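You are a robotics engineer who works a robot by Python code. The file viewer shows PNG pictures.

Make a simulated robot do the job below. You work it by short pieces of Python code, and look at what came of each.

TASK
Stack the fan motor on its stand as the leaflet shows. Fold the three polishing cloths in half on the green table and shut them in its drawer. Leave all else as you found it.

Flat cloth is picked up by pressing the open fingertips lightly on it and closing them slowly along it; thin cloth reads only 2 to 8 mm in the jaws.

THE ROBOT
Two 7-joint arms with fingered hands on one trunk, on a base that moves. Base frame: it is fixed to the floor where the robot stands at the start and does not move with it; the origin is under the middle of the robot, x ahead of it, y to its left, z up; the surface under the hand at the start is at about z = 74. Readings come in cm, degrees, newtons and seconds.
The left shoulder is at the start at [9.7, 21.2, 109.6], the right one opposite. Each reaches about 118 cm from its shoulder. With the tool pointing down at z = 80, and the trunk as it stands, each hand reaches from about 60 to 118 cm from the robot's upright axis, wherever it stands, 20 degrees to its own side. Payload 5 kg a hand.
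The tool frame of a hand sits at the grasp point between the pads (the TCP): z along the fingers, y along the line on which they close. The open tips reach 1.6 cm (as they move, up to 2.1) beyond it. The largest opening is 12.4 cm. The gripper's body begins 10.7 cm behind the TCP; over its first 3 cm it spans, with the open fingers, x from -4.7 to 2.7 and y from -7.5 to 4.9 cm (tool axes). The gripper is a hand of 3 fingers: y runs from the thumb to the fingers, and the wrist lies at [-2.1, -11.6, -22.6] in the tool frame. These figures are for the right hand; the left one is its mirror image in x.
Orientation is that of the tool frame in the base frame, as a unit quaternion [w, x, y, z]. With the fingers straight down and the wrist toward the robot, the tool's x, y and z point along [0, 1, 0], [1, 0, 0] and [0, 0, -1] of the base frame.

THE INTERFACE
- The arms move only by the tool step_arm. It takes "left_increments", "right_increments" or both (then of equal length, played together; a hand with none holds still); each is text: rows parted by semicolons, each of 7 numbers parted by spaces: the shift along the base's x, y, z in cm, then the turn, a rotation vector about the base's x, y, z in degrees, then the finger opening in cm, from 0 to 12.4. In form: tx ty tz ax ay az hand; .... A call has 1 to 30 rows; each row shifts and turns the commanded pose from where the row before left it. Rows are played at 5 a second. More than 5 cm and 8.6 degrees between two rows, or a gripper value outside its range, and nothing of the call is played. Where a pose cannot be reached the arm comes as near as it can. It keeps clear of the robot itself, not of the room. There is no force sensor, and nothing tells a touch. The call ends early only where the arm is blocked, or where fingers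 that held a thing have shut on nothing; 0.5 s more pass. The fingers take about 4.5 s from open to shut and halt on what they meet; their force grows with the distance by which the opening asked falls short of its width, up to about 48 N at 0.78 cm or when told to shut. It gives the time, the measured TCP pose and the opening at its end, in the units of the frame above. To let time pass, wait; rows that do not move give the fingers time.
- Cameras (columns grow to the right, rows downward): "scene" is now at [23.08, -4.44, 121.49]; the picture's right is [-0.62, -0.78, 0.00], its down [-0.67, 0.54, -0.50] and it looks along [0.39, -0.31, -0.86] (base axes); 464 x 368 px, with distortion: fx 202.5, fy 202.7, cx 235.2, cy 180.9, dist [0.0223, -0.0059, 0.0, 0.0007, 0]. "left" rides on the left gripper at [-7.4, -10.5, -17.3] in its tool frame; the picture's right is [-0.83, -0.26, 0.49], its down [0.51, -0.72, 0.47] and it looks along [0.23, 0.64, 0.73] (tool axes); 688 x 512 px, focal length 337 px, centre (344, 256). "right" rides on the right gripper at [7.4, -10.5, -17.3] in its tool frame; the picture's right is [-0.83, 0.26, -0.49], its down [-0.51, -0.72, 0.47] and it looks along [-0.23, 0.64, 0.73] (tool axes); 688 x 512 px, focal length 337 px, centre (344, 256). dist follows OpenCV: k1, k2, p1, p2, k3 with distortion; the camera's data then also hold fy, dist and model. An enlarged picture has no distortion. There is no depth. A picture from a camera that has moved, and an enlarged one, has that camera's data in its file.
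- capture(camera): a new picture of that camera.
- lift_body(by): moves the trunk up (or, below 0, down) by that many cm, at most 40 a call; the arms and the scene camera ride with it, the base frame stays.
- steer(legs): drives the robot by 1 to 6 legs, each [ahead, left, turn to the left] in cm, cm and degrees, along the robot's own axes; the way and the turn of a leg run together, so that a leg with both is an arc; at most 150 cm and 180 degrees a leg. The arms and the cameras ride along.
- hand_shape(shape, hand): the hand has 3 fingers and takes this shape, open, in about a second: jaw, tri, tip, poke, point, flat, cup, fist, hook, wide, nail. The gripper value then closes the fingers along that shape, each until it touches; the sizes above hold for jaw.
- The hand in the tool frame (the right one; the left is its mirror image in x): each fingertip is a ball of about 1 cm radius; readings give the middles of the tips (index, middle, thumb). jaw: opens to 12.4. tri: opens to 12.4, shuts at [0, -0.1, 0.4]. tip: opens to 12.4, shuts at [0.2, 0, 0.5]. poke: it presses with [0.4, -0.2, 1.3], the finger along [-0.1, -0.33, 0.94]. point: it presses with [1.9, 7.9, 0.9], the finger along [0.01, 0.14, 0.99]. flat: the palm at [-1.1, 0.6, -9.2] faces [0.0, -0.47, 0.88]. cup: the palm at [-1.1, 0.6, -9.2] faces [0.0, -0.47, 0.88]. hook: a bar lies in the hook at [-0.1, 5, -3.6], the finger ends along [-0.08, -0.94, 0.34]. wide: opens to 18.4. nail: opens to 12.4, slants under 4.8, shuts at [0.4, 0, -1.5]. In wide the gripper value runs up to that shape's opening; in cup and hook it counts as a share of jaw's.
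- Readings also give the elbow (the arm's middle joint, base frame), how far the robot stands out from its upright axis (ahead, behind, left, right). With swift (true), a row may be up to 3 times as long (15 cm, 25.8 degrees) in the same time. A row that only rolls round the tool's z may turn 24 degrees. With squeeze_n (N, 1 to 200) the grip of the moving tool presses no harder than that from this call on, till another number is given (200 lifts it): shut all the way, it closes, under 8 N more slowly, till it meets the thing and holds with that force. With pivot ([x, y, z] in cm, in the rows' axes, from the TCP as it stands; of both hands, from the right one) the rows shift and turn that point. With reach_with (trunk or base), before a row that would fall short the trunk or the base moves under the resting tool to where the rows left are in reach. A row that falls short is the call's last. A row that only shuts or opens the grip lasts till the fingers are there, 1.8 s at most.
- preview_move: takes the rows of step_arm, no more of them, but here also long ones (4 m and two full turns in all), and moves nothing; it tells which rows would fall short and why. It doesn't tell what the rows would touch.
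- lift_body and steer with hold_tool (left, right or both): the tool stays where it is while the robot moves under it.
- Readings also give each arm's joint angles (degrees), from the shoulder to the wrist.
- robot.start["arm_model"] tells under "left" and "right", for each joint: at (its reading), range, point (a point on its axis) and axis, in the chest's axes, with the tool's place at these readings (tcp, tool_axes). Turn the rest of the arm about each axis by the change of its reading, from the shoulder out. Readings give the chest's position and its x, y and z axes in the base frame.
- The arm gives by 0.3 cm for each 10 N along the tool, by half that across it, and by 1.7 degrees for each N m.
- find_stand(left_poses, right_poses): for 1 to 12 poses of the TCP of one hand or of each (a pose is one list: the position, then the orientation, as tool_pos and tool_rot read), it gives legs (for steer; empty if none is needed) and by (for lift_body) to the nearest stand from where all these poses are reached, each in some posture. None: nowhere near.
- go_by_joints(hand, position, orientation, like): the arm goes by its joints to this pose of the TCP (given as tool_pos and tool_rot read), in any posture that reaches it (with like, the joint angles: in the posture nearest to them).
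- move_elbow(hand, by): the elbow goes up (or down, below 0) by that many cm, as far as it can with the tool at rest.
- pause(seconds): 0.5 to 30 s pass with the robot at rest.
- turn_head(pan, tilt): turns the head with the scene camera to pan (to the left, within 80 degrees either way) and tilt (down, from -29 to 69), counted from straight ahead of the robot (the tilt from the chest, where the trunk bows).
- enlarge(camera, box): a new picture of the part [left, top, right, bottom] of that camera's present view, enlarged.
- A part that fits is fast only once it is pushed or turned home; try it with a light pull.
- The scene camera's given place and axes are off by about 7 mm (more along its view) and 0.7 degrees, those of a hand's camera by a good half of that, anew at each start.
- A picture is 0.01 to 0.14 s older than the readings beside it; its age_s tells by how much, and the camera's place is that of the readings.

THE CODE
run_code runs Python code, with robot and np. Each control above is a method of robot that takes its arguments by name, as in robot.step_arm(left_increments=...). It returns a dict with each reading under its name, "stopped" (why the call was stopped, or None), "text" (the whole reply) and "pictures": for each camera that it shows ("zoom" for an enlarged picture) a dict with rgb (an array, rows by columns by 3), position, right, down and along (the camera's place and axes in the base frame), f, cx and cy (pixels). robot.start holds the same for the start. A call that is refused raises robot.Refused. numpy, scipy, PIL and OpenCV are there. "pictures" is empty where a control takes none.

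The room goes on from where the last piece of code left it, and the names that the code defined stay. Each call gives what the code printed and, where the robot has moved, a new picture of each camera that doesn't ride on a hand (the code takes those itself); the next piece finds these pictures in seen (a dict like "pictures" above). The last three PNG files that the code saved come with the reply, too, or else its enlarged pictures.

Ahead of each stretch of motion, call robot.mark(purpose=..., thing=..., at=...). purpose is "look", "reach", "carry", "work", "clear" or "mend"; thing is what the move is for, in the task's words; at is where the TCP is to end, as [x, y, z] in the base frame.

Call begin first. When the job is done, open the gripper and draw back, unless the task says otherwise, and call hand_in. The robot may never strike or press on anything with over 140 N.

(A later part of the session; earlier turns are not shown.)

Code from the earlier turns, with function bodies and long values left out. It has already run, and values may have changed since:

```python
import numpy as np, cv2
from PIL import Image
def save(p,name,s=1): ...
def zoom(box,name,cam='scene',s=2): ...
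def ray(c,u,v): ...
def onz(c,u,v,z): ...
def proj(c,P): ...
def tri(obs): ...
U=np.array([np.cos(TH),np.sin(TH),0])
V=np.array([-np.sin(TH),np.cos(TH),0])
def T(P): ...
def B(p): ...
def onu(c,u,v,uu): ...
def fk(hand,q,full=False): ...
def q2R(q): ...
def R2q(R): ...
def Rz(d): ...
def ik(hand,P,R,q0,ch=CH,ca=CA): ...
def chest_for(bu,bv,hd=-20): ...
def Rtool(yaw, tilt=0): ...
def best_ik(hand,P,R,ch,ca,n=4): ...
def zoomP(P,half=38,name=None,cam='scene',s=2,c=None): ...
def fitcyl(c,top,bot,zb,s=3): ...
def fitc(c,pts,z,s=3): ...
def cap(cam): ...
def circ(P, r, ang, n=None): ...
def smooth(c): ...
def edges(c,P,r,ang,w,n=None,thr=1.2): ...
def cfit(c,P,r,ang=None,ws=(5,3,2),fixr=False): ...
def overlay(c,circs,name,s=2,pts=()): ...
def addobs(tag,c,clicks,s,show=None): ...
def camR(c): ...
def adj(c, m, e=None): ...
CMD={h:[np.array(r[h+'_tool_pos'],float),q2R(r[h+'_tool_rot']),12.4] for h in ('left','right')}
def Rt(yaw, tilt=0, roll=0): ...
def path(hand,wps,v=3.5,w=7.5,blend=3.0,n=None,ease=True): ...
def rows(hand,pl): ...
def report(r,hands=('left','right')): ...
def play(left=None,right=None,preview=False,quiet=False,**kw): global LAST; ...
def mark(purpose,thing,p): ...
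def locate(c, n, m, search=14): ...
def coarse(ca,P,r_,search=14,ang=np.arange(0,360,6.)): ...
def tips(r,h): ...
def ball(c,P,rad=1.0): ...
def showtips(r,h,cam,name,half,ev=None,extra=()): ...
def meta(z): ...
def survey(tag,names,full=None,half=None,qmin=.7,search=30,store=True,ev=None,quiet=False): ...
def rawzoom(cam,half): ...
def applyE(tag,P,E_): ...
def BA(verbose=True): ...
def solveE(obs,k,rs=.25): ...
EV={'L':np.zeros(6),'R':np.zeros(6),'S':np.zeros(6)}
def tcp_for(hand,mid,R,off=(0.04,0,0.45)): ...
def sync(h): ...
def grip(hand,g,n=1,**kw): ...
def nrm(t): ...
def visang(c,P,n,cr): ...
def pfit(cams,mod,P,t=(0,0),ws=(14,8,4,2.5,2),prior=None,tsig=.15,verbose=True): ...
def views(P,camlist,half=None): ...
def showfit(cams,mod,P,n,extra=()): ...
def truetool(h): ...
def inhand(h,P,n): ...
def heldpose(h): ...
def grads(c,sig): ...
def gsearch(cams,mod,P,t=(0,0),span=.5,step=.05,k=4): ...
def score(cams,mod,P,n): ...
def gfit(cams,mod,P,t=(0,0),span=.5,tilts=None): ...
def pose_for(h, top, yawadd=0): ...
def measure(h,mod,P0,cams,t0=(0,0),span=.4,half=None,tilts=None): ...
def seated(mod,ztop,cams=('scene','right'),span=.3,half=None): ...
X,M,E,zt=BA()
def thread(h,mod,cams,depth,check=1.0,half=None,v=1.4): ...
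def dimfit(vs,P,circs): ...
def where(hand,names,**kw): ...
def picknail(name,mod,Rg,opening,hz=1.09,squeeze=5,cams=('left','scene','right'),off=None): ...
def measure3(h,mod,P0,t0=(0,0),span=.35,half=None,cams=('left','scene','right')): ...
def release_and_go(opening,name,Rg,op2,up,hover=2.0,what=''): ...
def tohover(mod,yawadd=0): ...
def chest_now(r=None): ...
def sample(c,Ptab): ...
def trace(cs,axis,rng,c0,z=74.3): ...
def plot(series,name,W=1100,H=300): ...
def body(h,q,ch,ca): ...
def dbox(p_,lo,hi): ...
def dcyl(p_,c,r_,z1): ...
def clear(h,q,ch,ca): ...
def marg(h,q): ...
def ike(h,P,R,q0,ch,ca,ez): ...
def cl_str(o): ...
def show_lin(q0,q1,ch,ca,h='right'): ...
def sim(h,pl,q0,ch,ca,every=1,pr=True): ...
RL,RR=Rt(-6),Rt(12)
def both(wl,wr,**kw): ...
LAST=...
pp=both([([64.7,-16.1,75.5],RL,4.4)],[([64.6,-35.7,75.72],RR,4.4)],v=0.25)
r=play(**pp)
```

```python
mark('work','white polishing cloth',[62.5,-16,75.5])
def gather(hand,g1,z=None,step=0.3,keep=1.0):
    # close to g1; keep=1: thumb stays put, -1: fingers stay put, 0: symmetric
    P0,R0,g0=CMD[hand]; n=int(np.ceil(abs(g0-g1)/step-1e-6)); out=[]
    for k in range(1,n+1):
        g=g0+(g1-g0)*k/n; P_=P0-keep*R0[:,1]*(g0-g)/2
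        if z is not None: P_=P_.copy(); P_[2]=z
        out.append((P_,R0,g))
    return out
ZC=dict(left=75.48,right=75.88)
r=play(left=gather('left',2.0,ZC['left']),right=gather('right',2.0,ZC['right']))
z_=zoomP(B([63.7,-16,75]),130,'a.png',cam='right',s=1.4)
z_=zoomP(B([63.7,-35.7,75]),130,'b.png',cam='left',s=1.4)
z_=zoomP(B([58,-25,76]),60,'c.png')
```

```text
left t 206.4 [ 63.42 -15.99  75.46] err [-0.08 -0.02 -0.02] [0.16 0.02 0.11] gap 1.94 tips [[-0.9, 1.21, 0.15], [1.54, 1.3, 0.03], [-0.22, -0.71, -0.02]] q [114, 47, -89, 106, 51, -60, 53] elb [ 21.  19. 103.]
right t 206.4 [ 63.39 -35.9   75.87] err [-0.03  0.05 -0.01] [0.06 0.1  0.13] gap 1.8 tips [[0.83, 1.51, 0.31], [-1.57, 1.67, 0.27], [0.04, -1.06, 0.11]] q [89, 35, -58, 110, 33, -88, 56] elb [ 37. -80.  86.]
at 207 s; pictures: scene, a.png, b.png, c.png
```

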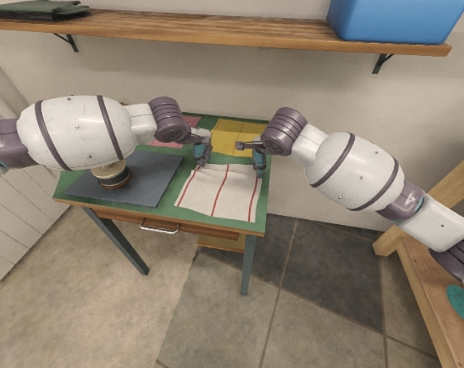

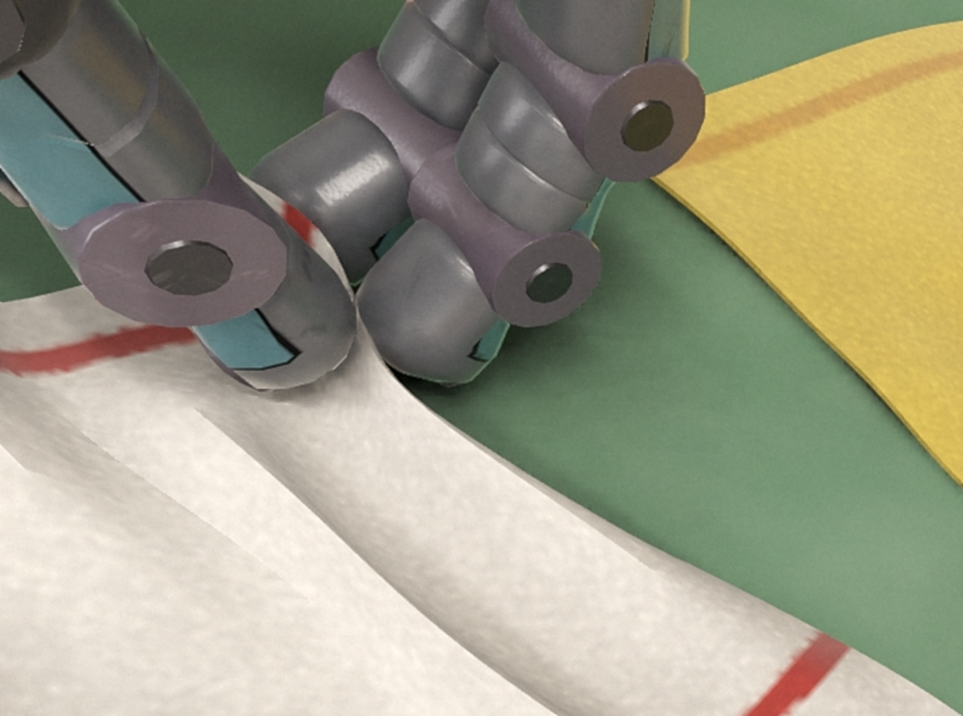

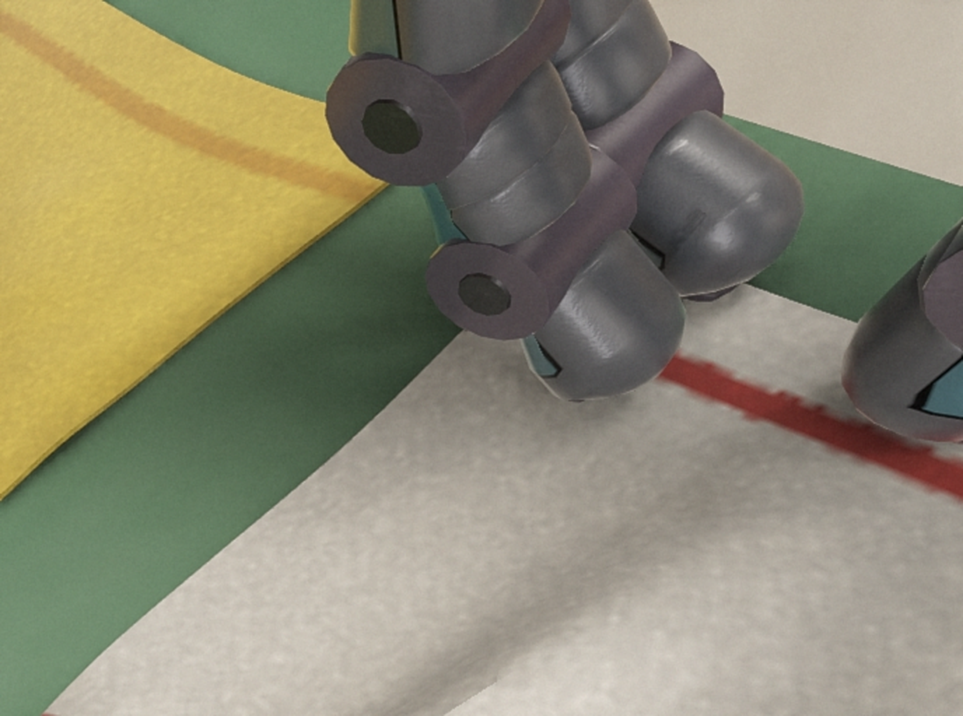

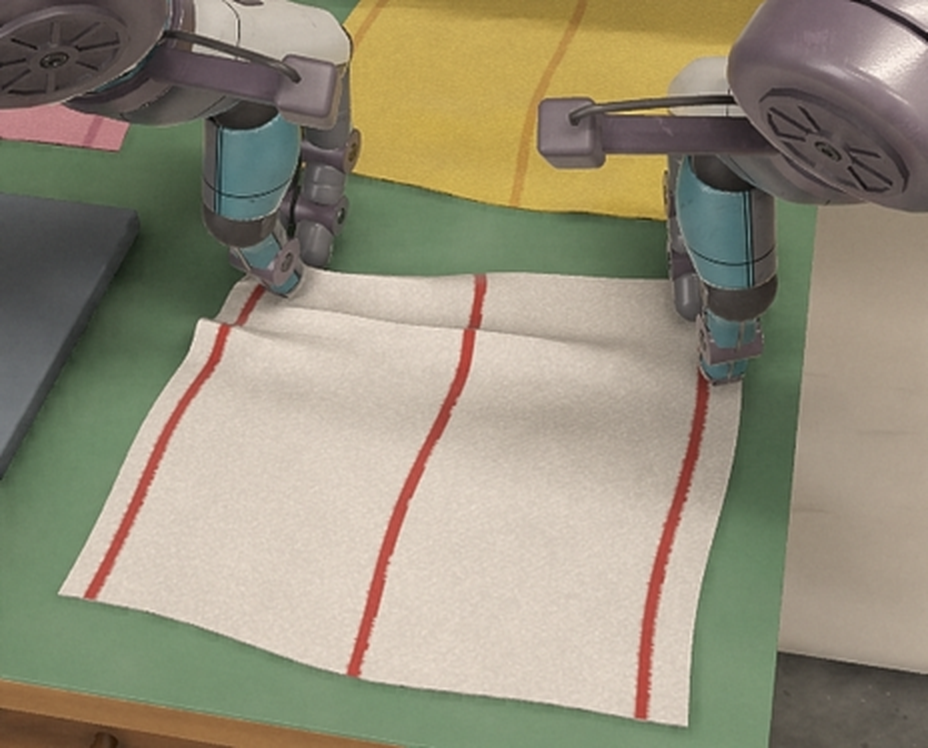

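```python
z_=showtips(LAST,'left','left','a.png',100,EV['L'])
z_=showtips(LAST,'right','right','b.png',100,EV['R'])
print(LAST['text'])
```

```text
t: 206.4
left_tool_pos: [54.13, -36.72, 75.46]
left_tool_rot: [-0.001, 0.848, 0.531, 0.001]
left_finger_gap: 1.94
left_shape: jaw
left_fingertips: [[-0.9, 1.21, 0.15], [1.54, 1.3, 0.03], [-0.22, -0.71, -0.02]]
left_joint angles: [114.3, 47.4, -89.2, 105.9, 51.4, -59.8, 53.1]
left_elbow: [26.11, 10.32, 102.61]
right_tool_pos: [47.29, -55.42, 75.87]
right_tool_rot: [-0.001, 0.754, 0.657, 0.0]
right_finger_gap: 1.8
right_shape: jaw
right_fingertips: [[0.83, 1.51, 0.31], [-1.57, 1.67, 0.27], [0.04, -1.06, 0.11]]
right_joint angles: [88.9, 34.6, -57.6, 110.5, 33.0, -87.6, 55.8]
right_elbow: [7.0, -87.7, 86.4]
left joints allow a turn about the tool's z of: [200.0, -130.0]
right joints allow a turn about the tool's z of: [110.0, -220.0]
trunk travel left (down, up): [-28.4, 28.0]
robot x, y, heading: [-27.78, -34.59, -11.0]
stands out: [88.0, 30.0, 62.0, 55.0]
chest position: [-19.37, -35.93, 110.67]
chest axes: [[0.7973, -0.153, -0.5838], [0.1885, 0.9821, 0.0], [0.5734, -0.1101, 0.8119]]
head pan, tilt: [2.0, 46.0]
at 207 s; pictures: a.png, b.png
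```

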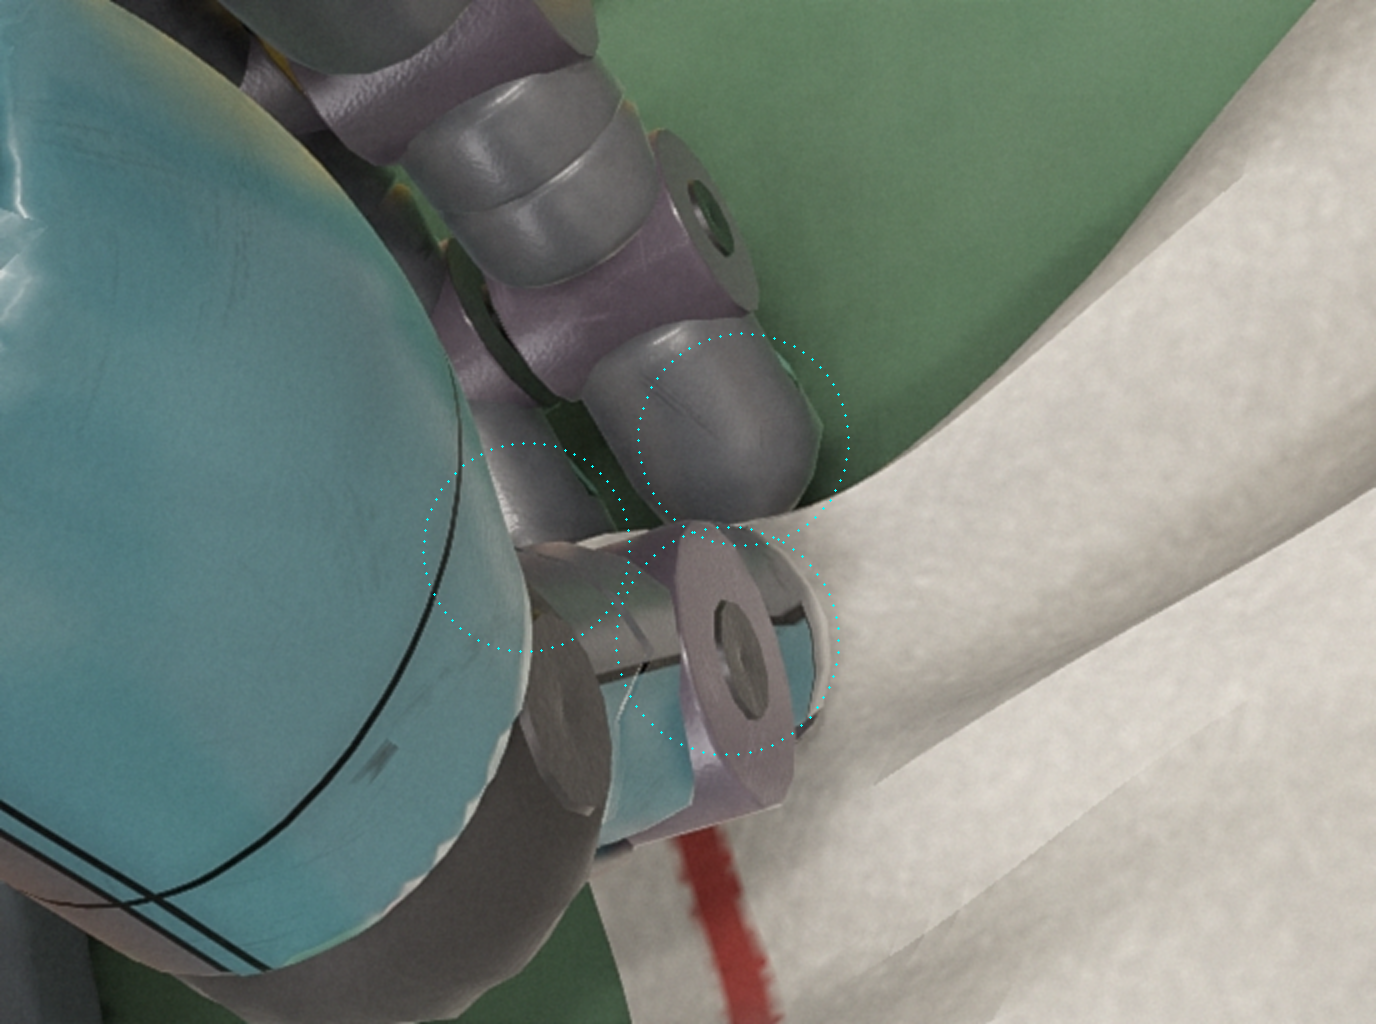

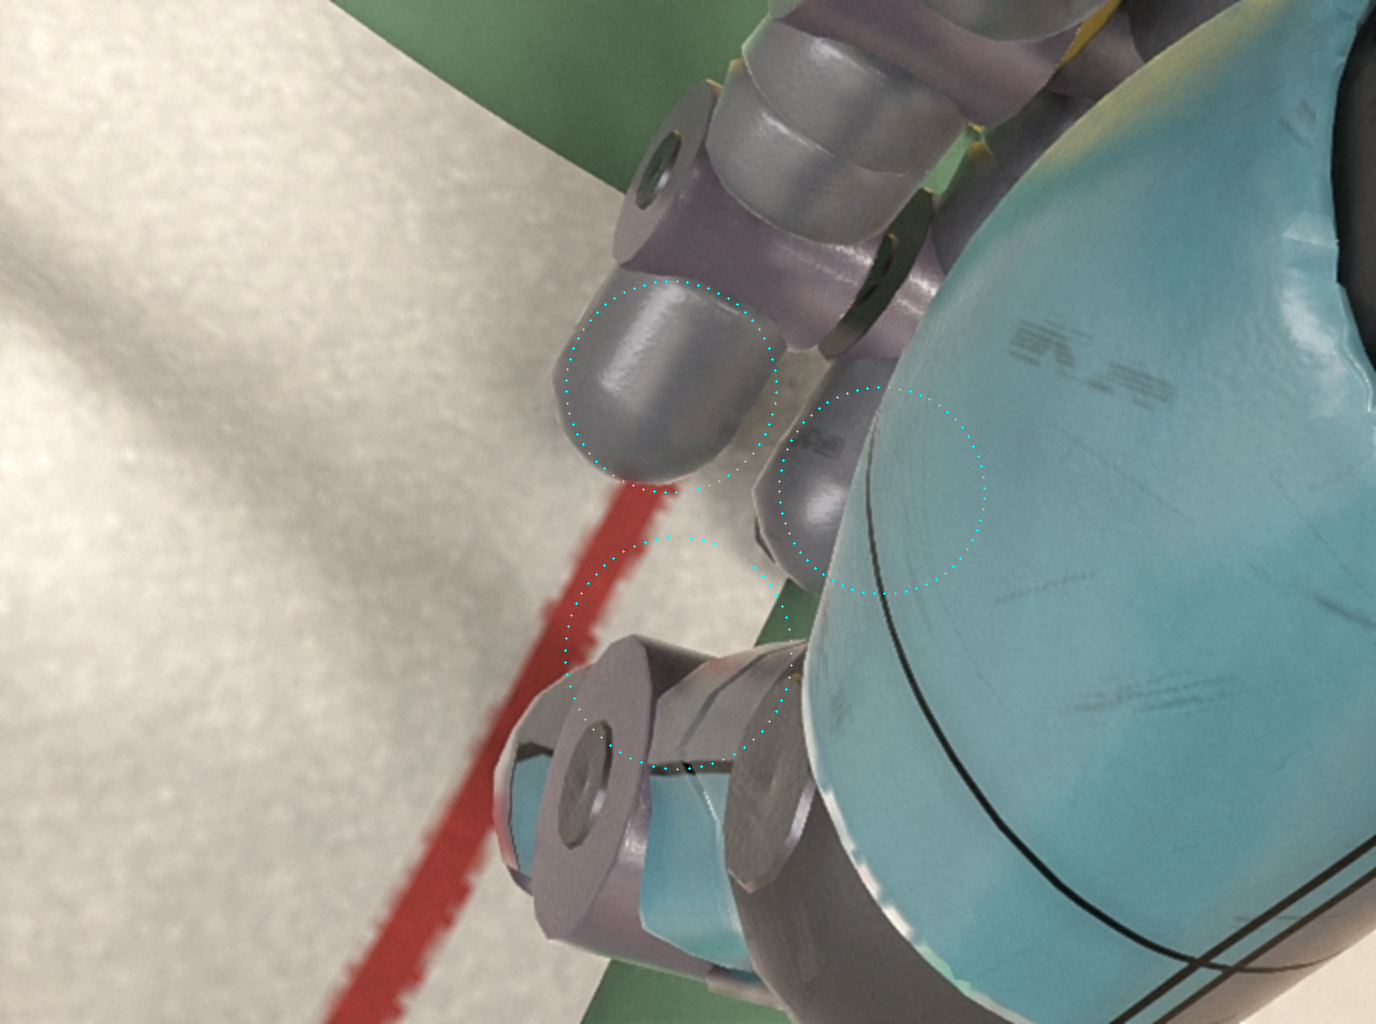

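```python
def view(cam,ur=None,vr=None,z=74.4,pad=1.05):
    k=cam[0].upper(); c=adj(cap(cam),M[k],EV[k])
    if ur is None: return c
    q=proj(c,np.array([B([a_,b_,z]) for a_ in ur for b_ in vr])); H,W=c['rgb'].shape[:2]
    x0,y0=np.maximum(q.min(0)-4,0); x1,y1=np.minimum(q.max(0)+4,[W,H])
    if (x1-x0)>0.7*W or (y1-y0)>0.8*H or x1<=x0+10 or y1<=y0+10: return c
    hw=max((x1-x0)/2,(y1-y0)/2*W/H)*pad; hh=hw*H/W
    cx=np.clip((x0+x1)/2,hw,W-hw); cy=np.clip((y0+y1)/2,hh,H-hh)
    return adj(robot.enlarge(camera=cam,box=[int(cx-hw),int(cy-hh),int(cx+hw),int(cy+hh)])['pictures']['zoom'],M[k],EV[k])
def top1(c,ur,vr,z,s):
    us=np.arange(ur[1],ur[0],-1/s); vs=np.arange(vr[1],vr[0],-1/s); UU,VV=np.meshgrid(us,vs,indexing='ij')
    Pb=UU[...,None]*U+VV[...,None]*V+np.array([0,0,z]); Pb=Pb.reshape(-1,3)
    q=proj(c,Pb).astype(np.float32)-.5; q[(Pb-c['position'])@c['along']<1]=-10
    im=cv2.remap(c['rgb'].astype(np.uint8),q[:,0].reshape(UU.shape),q[:,1].reshape(UU.shape),cv2.INTER_CUBIC)
    for a_ in range(int(np.ceil(ur[0]/2))*2,int(ur[1])+1,2):
        y=int((ur[1]-a_)*s); cv2.putText(im,str(a_),(1,y+4),0,.42,(0,0,255),1)
        for b_ in range(int(np.ceil(vr[0]/2))*2,int(vr[1])+1,2):
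            cv2.circle(im,(int((vr[1]-b_)*s),y),2 if (a_%10==0 and b_%10==0) else 1,(0,0,255),-1)
    for b_ in range(int(np.ceil(vr[0]/4))*4,int(vr[1])+1,4): cv2.putText(im,str(b_),(int((vr[1]-b_)*s)-14,12),0,.42,(0,0,255),1)
    return im
def top(cams,ur,vr,name,z=74.4,s=16):
    ims=[top1(view(c_,ur,vr,z) if isinstance(c_,str) else c_,ur,vr,z,s) for c_ in cams]
    Image.fromarray(np.concatenate(ims,1)).save(name)
top(['scene','left','right'],(39,72),(-41,-10),'a.png',s=15)
```

```text
at 207 s; pictures: a.png
```

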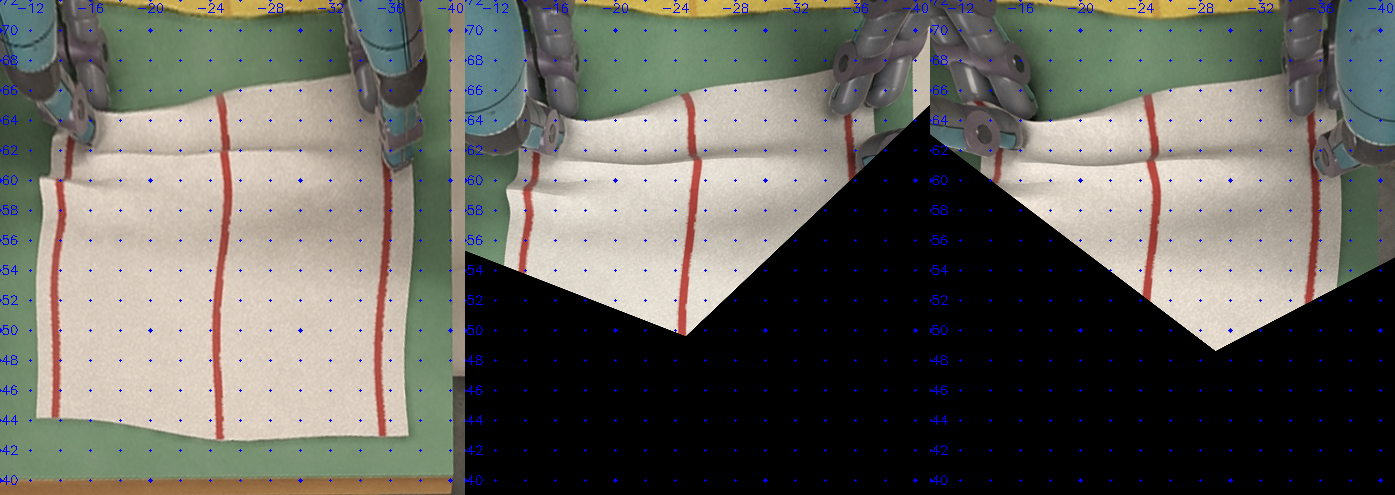

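```python
mark('mend','white polishing cloth',[62.6,-35.4,75.6])
RR2=Rt(12,-3)
pr=path('right',[([63.9,-35.5,76.7],RR2,3.2),([64.8,-35.0,76.7],RR2,4.4),([64.8,-35.0,75.68],RR2,4.4)],v=0.5,blend=0.3)
pl=[(CMD['left'][0],CMD['left'][1],0)]*len(pr)
r=play(left=pl,right=pr)
print(T(tips(LAST,'right')))
z_=zoomP(B([65,-35,75]),130,'b.png',cam='left',s=1.4)
z_=zoomP(B([63.4,-16,75]),130,'a.png',cam='right',s=1.4)
```

```text
left t 208.7 [ 63.38 -15.96  75.62] err [-0.13  0.02  0.14] [ 0.02 -0.16  0.11] gap 0.43 tips [[-0.75, 1.27, 0.53], [1.69, 0.61, 0.11], [-0.04, -0.76, 0.14]] q [114, 47, -89, 106, 51, -60, 53] elb [ 21.  19. 103.]
right t 208.7 [ 64.76 -34.97  76.07] err [-0.04  0.03  0.39] [ 0.32 -0.41 -0.19] gap 4.18 tips [[0.92, 2.95, 0.47], [-1.52, 3.17, 0.57], [-0.02, -3.28, 0.4]] q [90, 32, -57, 106, 35, -89, 54] elb [ 38. -78.  87.]
[[ 67.43 -33.47  75.47]
 [ 68.14 -35.81  75.35]
 [ 61.54 -35.66  75.82]]
at 209 s; pictures: scene, b.png, a.png
```

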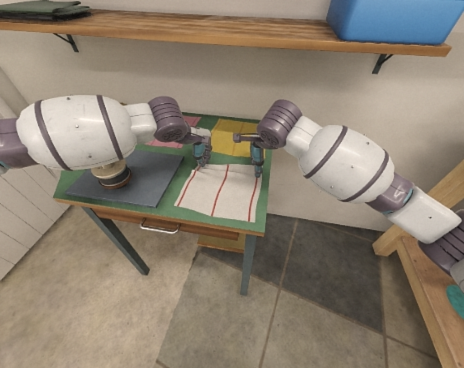

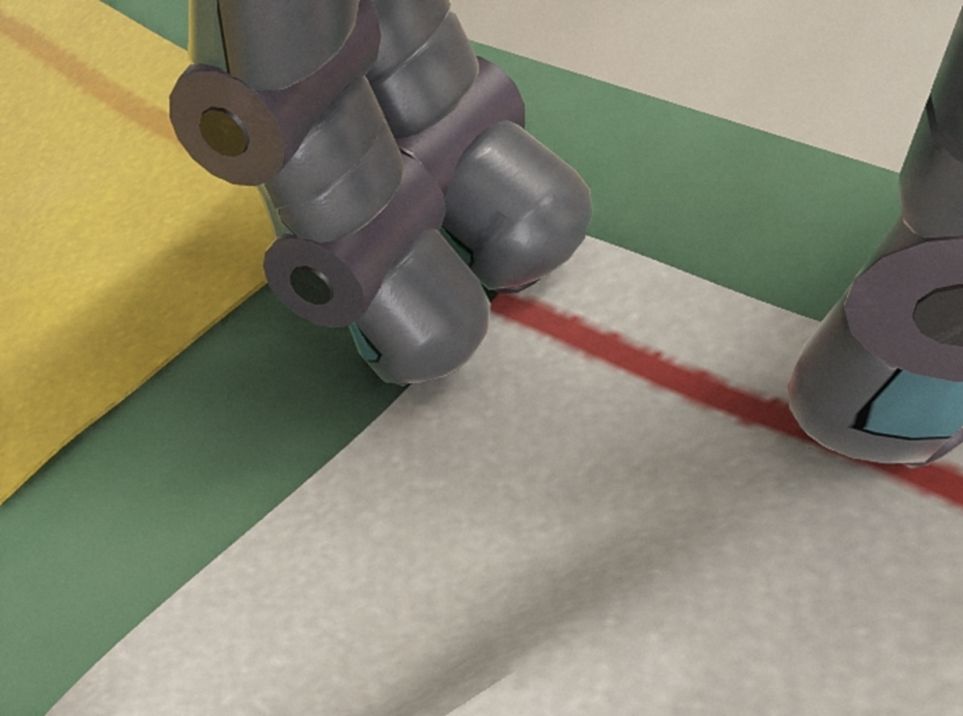

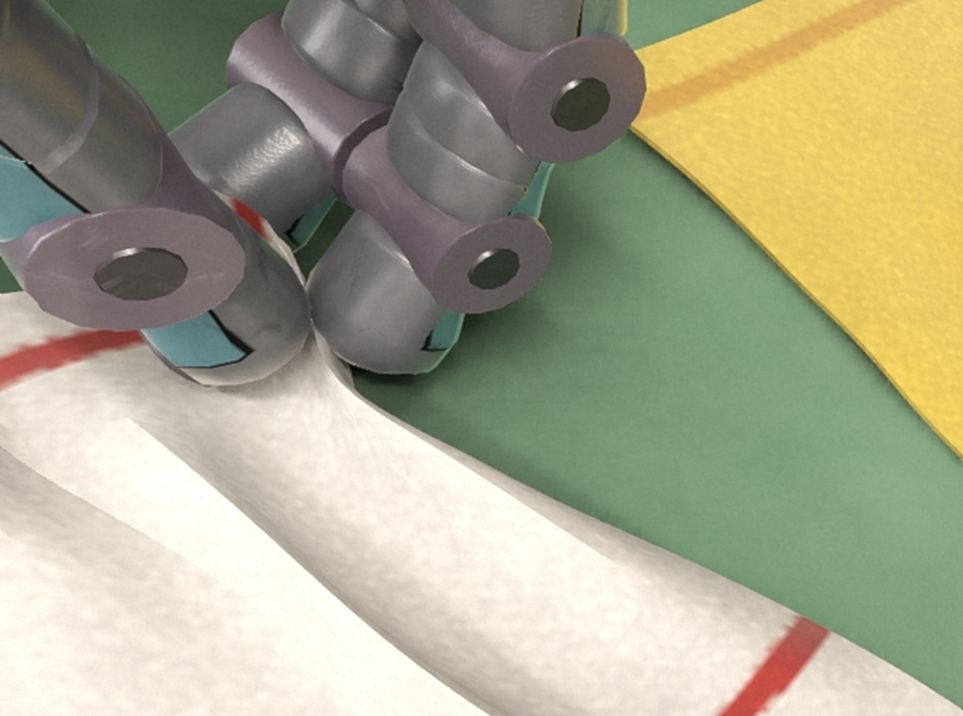

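```python
mark('work','white polishing cloth',[62.6,-35.4,75.7])
pr=gather('right',0,75.72,keep=0.8)
RR3=Rt(12,-1)
pr=[(P_,Rt(12,-3+2*min(1,(k+1)/4)),g_) for k,(P_,R2,g_) in enumerate(pr)]
pr+= [pr[-1]]*2
r=play(right=pr)
z_=zoomP(B([63,-35.4,75]),130,'b.png',cam='left',s=1.4)
z_=zoomP(B([63,-35.4,75]),110,'a.png',cam='right',s=1.4)
z_=zoomP(B([58,-25,76]),60,'c.png')
```

```text
right t 212.6 [ 63.   -35.3   75.87] err [-0.08  0.06  0.15] [ 0.04 -0.1  -0.03] gap 0.43 tips [[0.91, 1.13, 0.35], [-1.46, 0.65, 0.25], [0.03, -0.09, -0.06]] q [89, 34, -57, 110, 33, -89, 56] elb [ 37. -79.  86.]
at 213 s; pictures: scene, b.png, a.png, c.png
```

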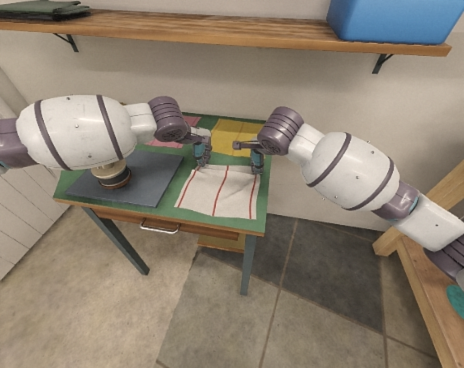

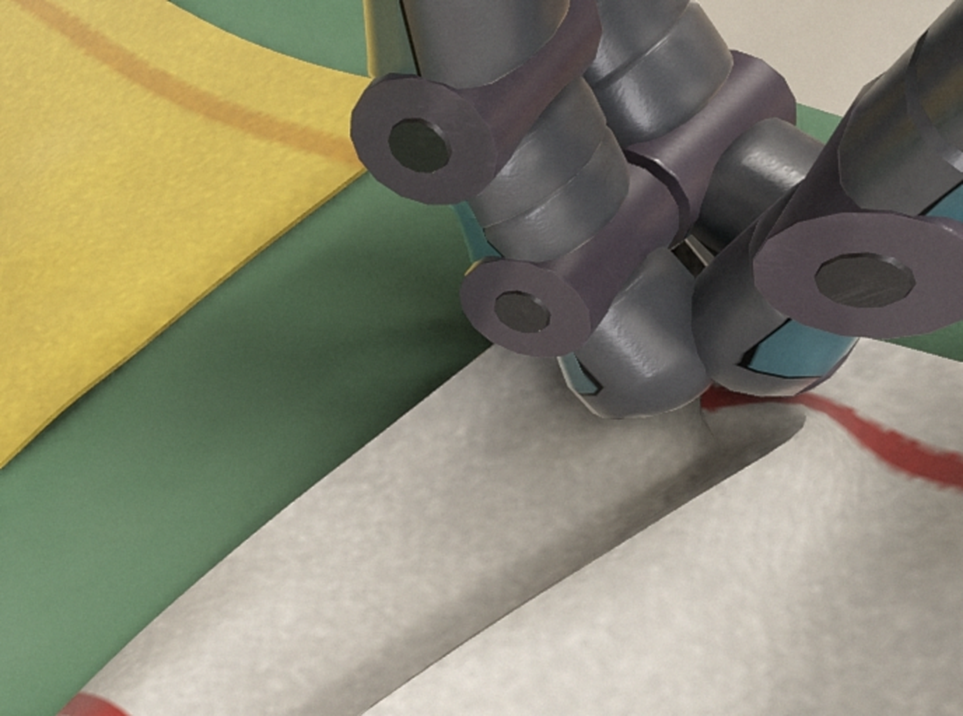

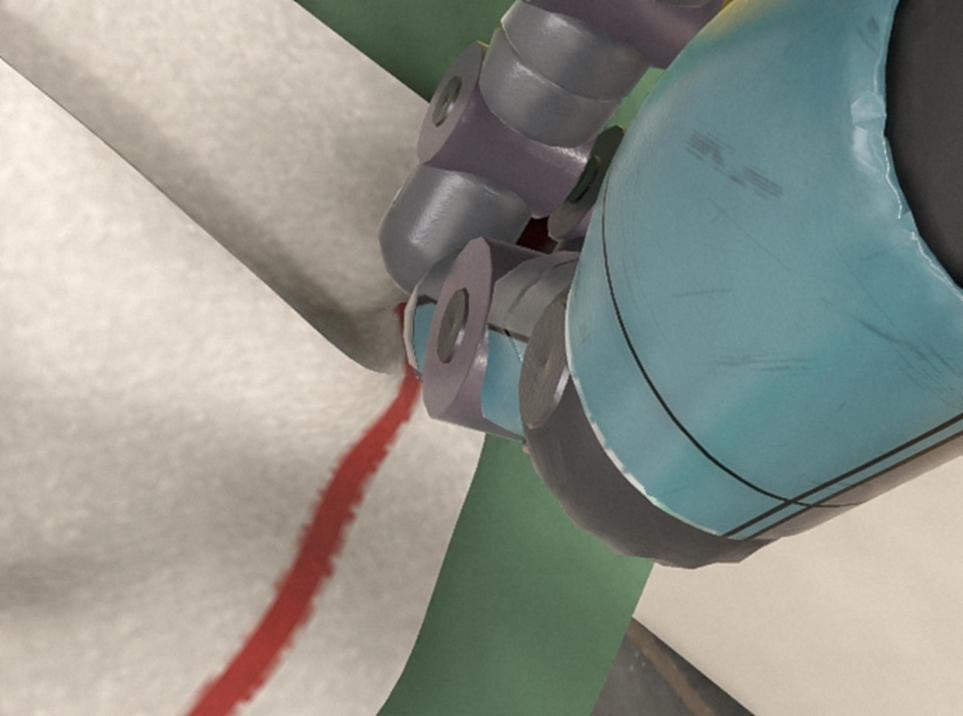

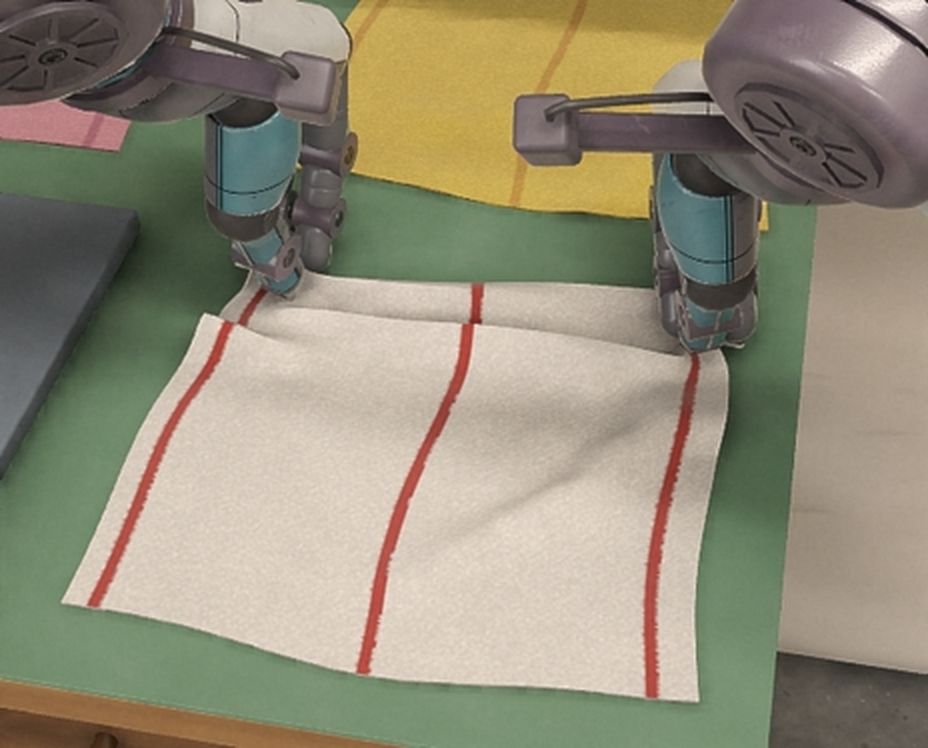

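```python
mark('work','white polishing cloth',[46,-16,77])
pp=both([([63.2,-16.0,77.5],Rt(-6,1),0),([61.5,-16.0,80.5],Rt(-6,5),0)],[([63.0,-35.35,77.8],Rt(12,1),0),([61.5,-35.35,80.8],Rt(12,5),0)],v=1.0,blend=1)
r=play(**pp)
z_=zoomP(B([61.5,-35.4,78]),150,'b.png',cam='left',s=1.4)
z_=zoomP(B([61.5,-16,78]),150,'a.png',cam='right',s=1.4)
z_=zoomP(B([58,-25,76]),60,'c.png')
```

```text
STOPPED stopped in row 7 (right hand): the held thing left the tool; the commanded pose is now the measured one
left t 214.3 [ 61.45 -16.01  80.41] err [-0.05 -0.01 -0.09] [0.11 0.35 0.07] gap 0.43 tips [[-0.75, 1.27, 0.53], [1.69, 0.61, 0.11], [-0.04, -0.76, 0.14]] q [116, 51, -88, 113, 49, -61, 56] elb [ 19.  20. 104.]
right t 214.3 [ 61.51 -35.28  80.69] err [ 0.01  0.07 -0.11] [-0.05  0.28 -0.04] gap 0.0 tips [[0.88, 0.73, 0.55], [-1.57, 0.43, 0.44], [-0.11, -0.51, 0.34]] q [90, 35, -57, 117, 31, -91, 58] elb [ 37. -80.  87.]
t: 214.3
left_tool_pos: [52.27, -36.06, 80.41]
left_tool_rot: [0.034, 0.847, 0.53, 0.022]
left_finger_gap: 0.43
left_shape: jaw
left_fingertips: [[-0.75, 1.27, 0.53], [1.69, 0.61, 0.11], [-0.04, -0.76, 0.14]]
left_joint angles: [116.4, 51.0, -87.8, 112.9, 48.8, -61.0, 56.5]
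left_elbow: [24.7, 12.68, 104.19]
right_tool_pos: [45.73, -54.19, 80.69]
right_tool_rot: [0.031, 0.754, 0.655, 0.027]
right_finger_gap: 0.0
right_shape: jaw
right_fingertips: [[0.88, 0.73, 0.55], [-1.57, 0.43, 0.44], [-0.11, -0.51, 0.34]]
right_joint angles: [90.3, 34.9, -56.6, 116.6, 30.6, -91.3, 58.3]
right_elbow: [7.43, -87.99, 87.31]
left joints allow a turn about the tool's z of: [210.0, -120.0]
right joints allow a turn about the tool's z of: [100.0, -230.0]
trunk travel left (down, up): [-28.3, 28.0]
robot x, y, heading: [-27.79, -34.59, -11.0]
stands out: [85.0, 30.0, 64.0, 55.0]
chest position: [-19.38, -35.93, 110.61]
chest axes: [[0.7971, -0.153, -0.5841], [0.1885, 0.9821, 0.0], [0.5737, -0.1101, 0.8116]]
head pan, tilt: [2.0, 46.0]
stopped in row 7 (right hand): the held thing left the tool; the commanded pose is now the measured one
at 215 s; pictures: scene, b.png, a.png, c.png
```

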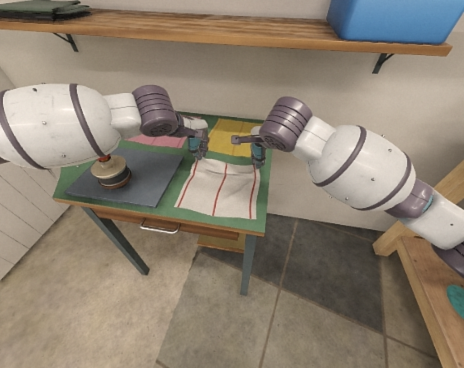

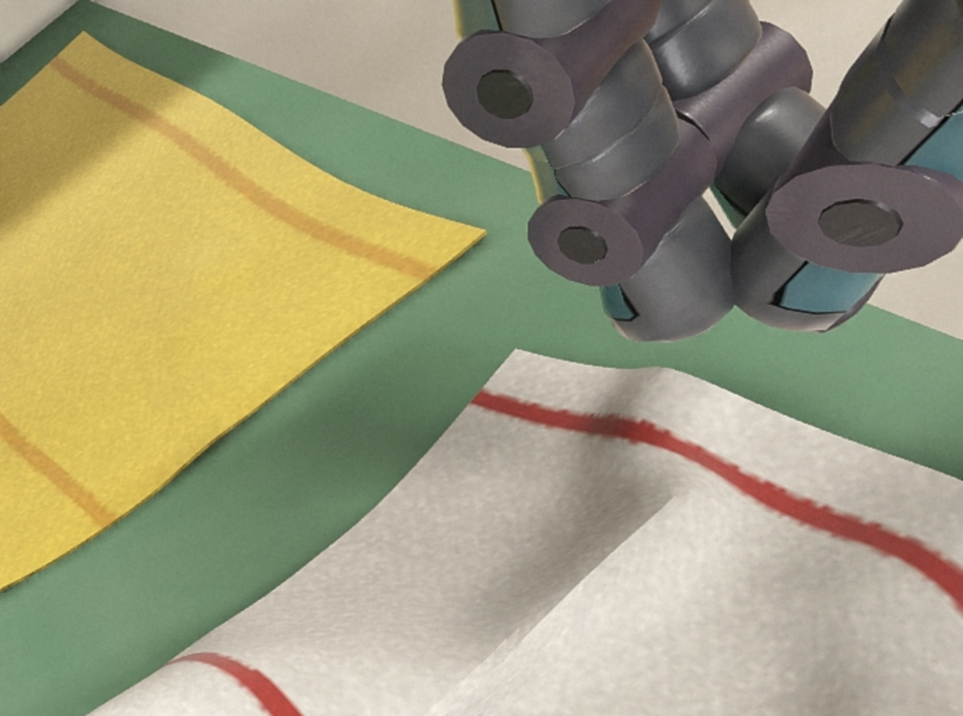

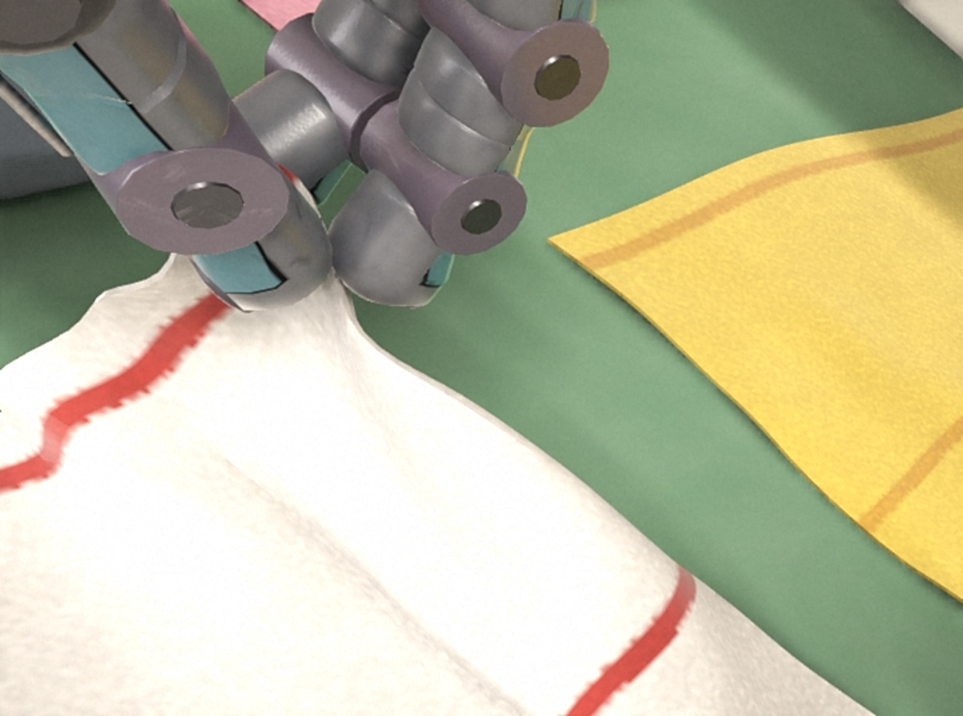

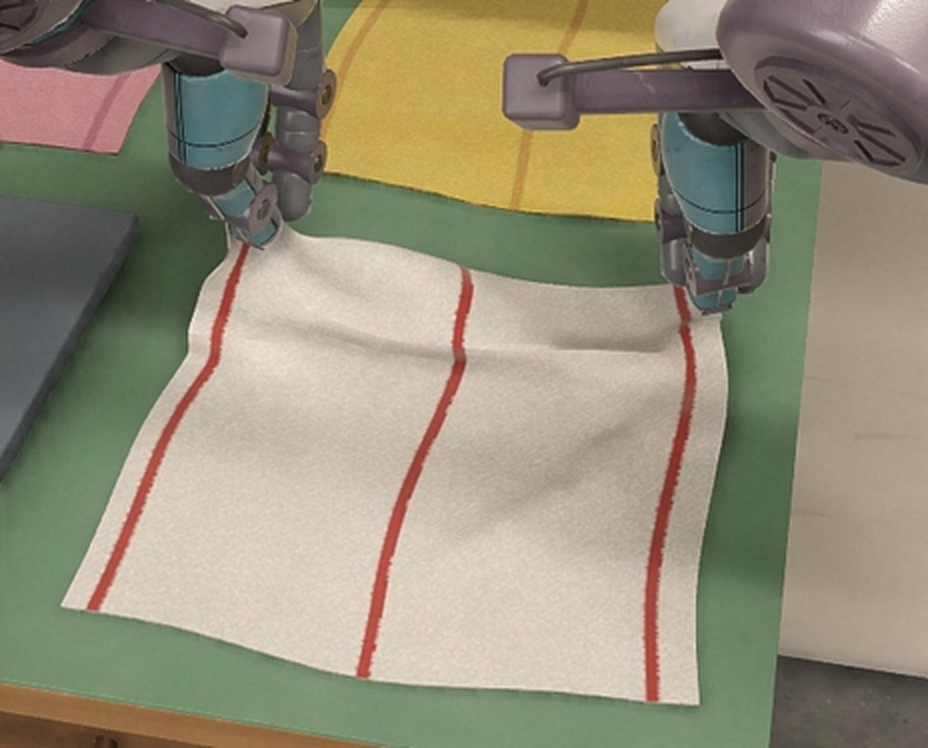

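```python
top(['scene','left','right'],(39,72),(-41,-10),'a.png',s=15)
```

```text
at 215 s; pictures: a.png
```

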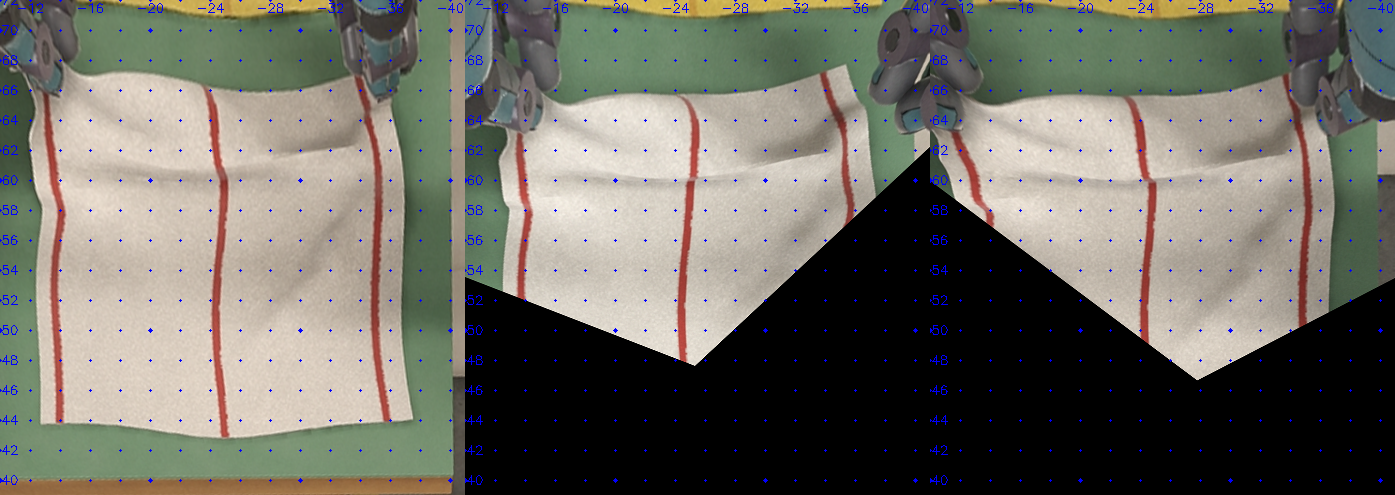

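```python
mark('mend','white polishing cloth',[63.9,-33.6,75.9])
pr=path('right',[([63.0,-34.4,79],Rt(12,1),5),([63.9,-33.6,77.3],Rt(12,-1.5),7.5)],v=0.5,blend=0.5)
CM=CMD['right']; CMD['right']=list(pr[-1]); pr2=path('right',[([63.9,-33.6,75.88],None,7.5)],v=0.5); CMD['right']=CM
r=play(right=pr+pr2,squeeze_n=6)
print(T(tips(LAST,'right')))
z_=zoomP(B([65,-34,75]),130,'b.png',cam='left',s=1.4)
z_=zoomP(B([63.9,-34,75]),130,'a.png',cam='right',s=1.4)
```

```text
right t 218.3 [ 63.91 -33.52  75.97] err [0.01 0.08 0.09] [ 0.06 -0.28  0.13] gap 7.42 tips [[0.76, 4.67, 0.44], [-1.46, 4.69, 0.44], [0.0, -4.92, 0.33]] q [90, 31, -57, 108, 33, -89, 55] elb [ 38. -77.  86.]
[[ 68.31 -31.8   75.43]
 [ 68.79 -33.97  75.43]
 [ 59.09 -34.56  75.74]]
at 218 s; pictures: scene, b.png, a.png
```

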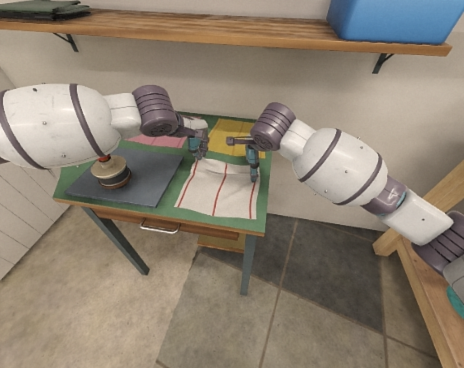

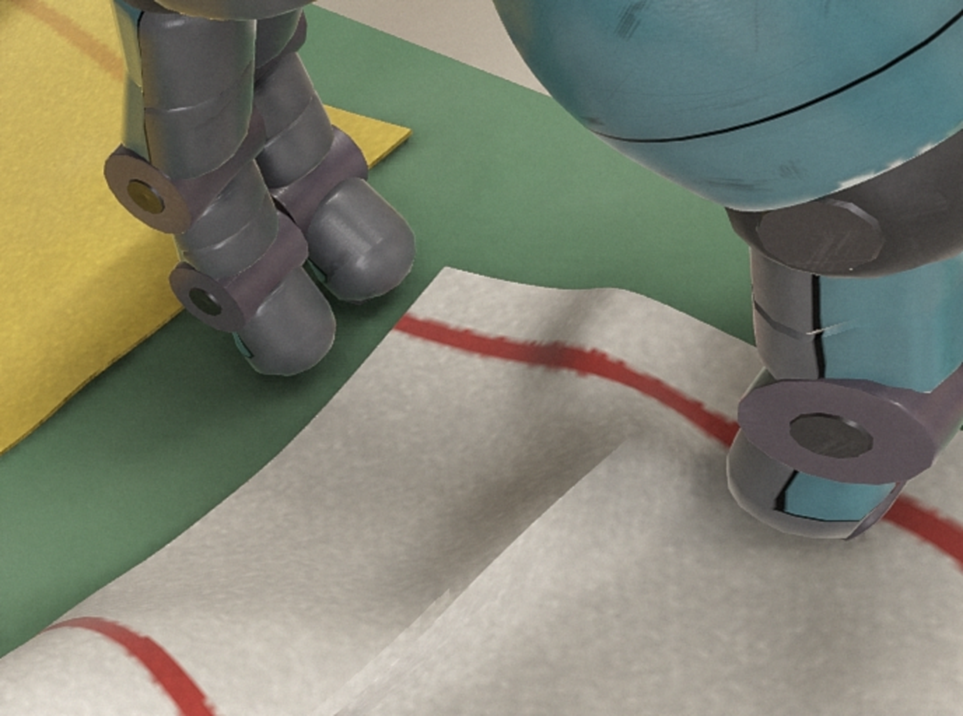

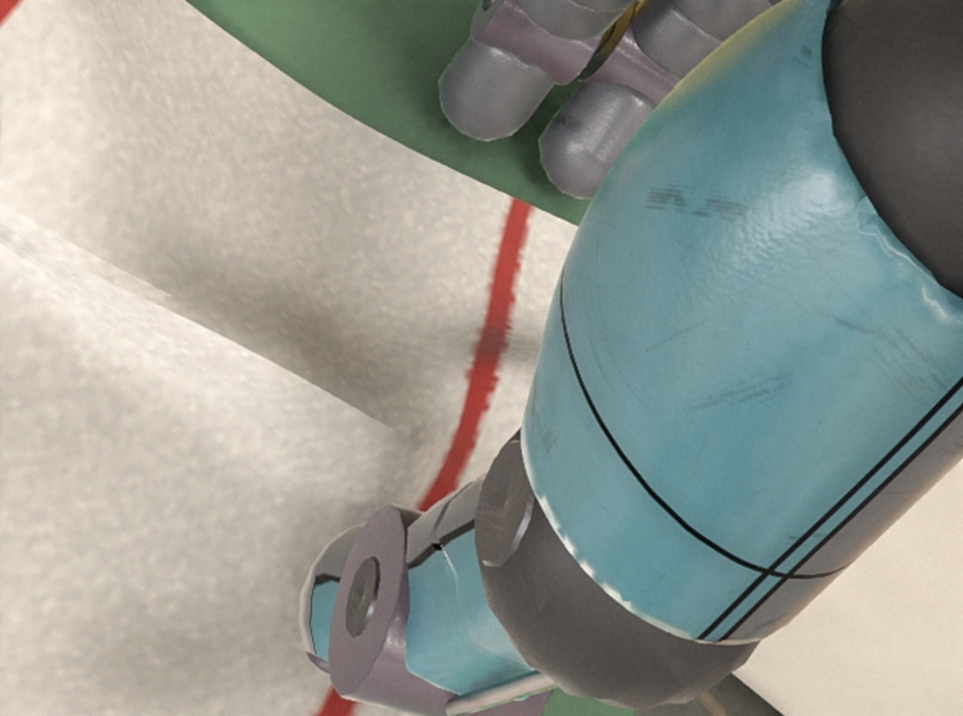

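```python
mark('work','white polishing cloth',[61,-34.2,75.9])
pr=gather('right',3.9,75.92,keep=0.8)
r=play(right=pr)
print(T(tips(LAST,'right')))
z_=zoomP(B([63,-34,75]),130,'b.png',cam='left',s=1.4)
z_=zoomP(B([62.5,-34,75]),130,'a.png',cam='right',s=1.4)
```

```text
right t 221.2 [ 62.5  -33.82  75.88] err [ 0.01  0.07 -0.04] [ 0.01 -0.12  0.13] gap 3.49 tips [[0.88, 2.62, 0.45], [-1.49, 2.66, 0.42], [0.01, -2.47, 0.34]] q [89, 32, -58, 110, 33, -90, 56] elb [ 37. -78.  86.]
[[ 64.86 -32.42  75.37]
 [ 65.4  -34.72  75.4 ]
 [ 60.07 -34.34  75.6 ]]
at 221 s; pictures: scene, b.png, a.png
```

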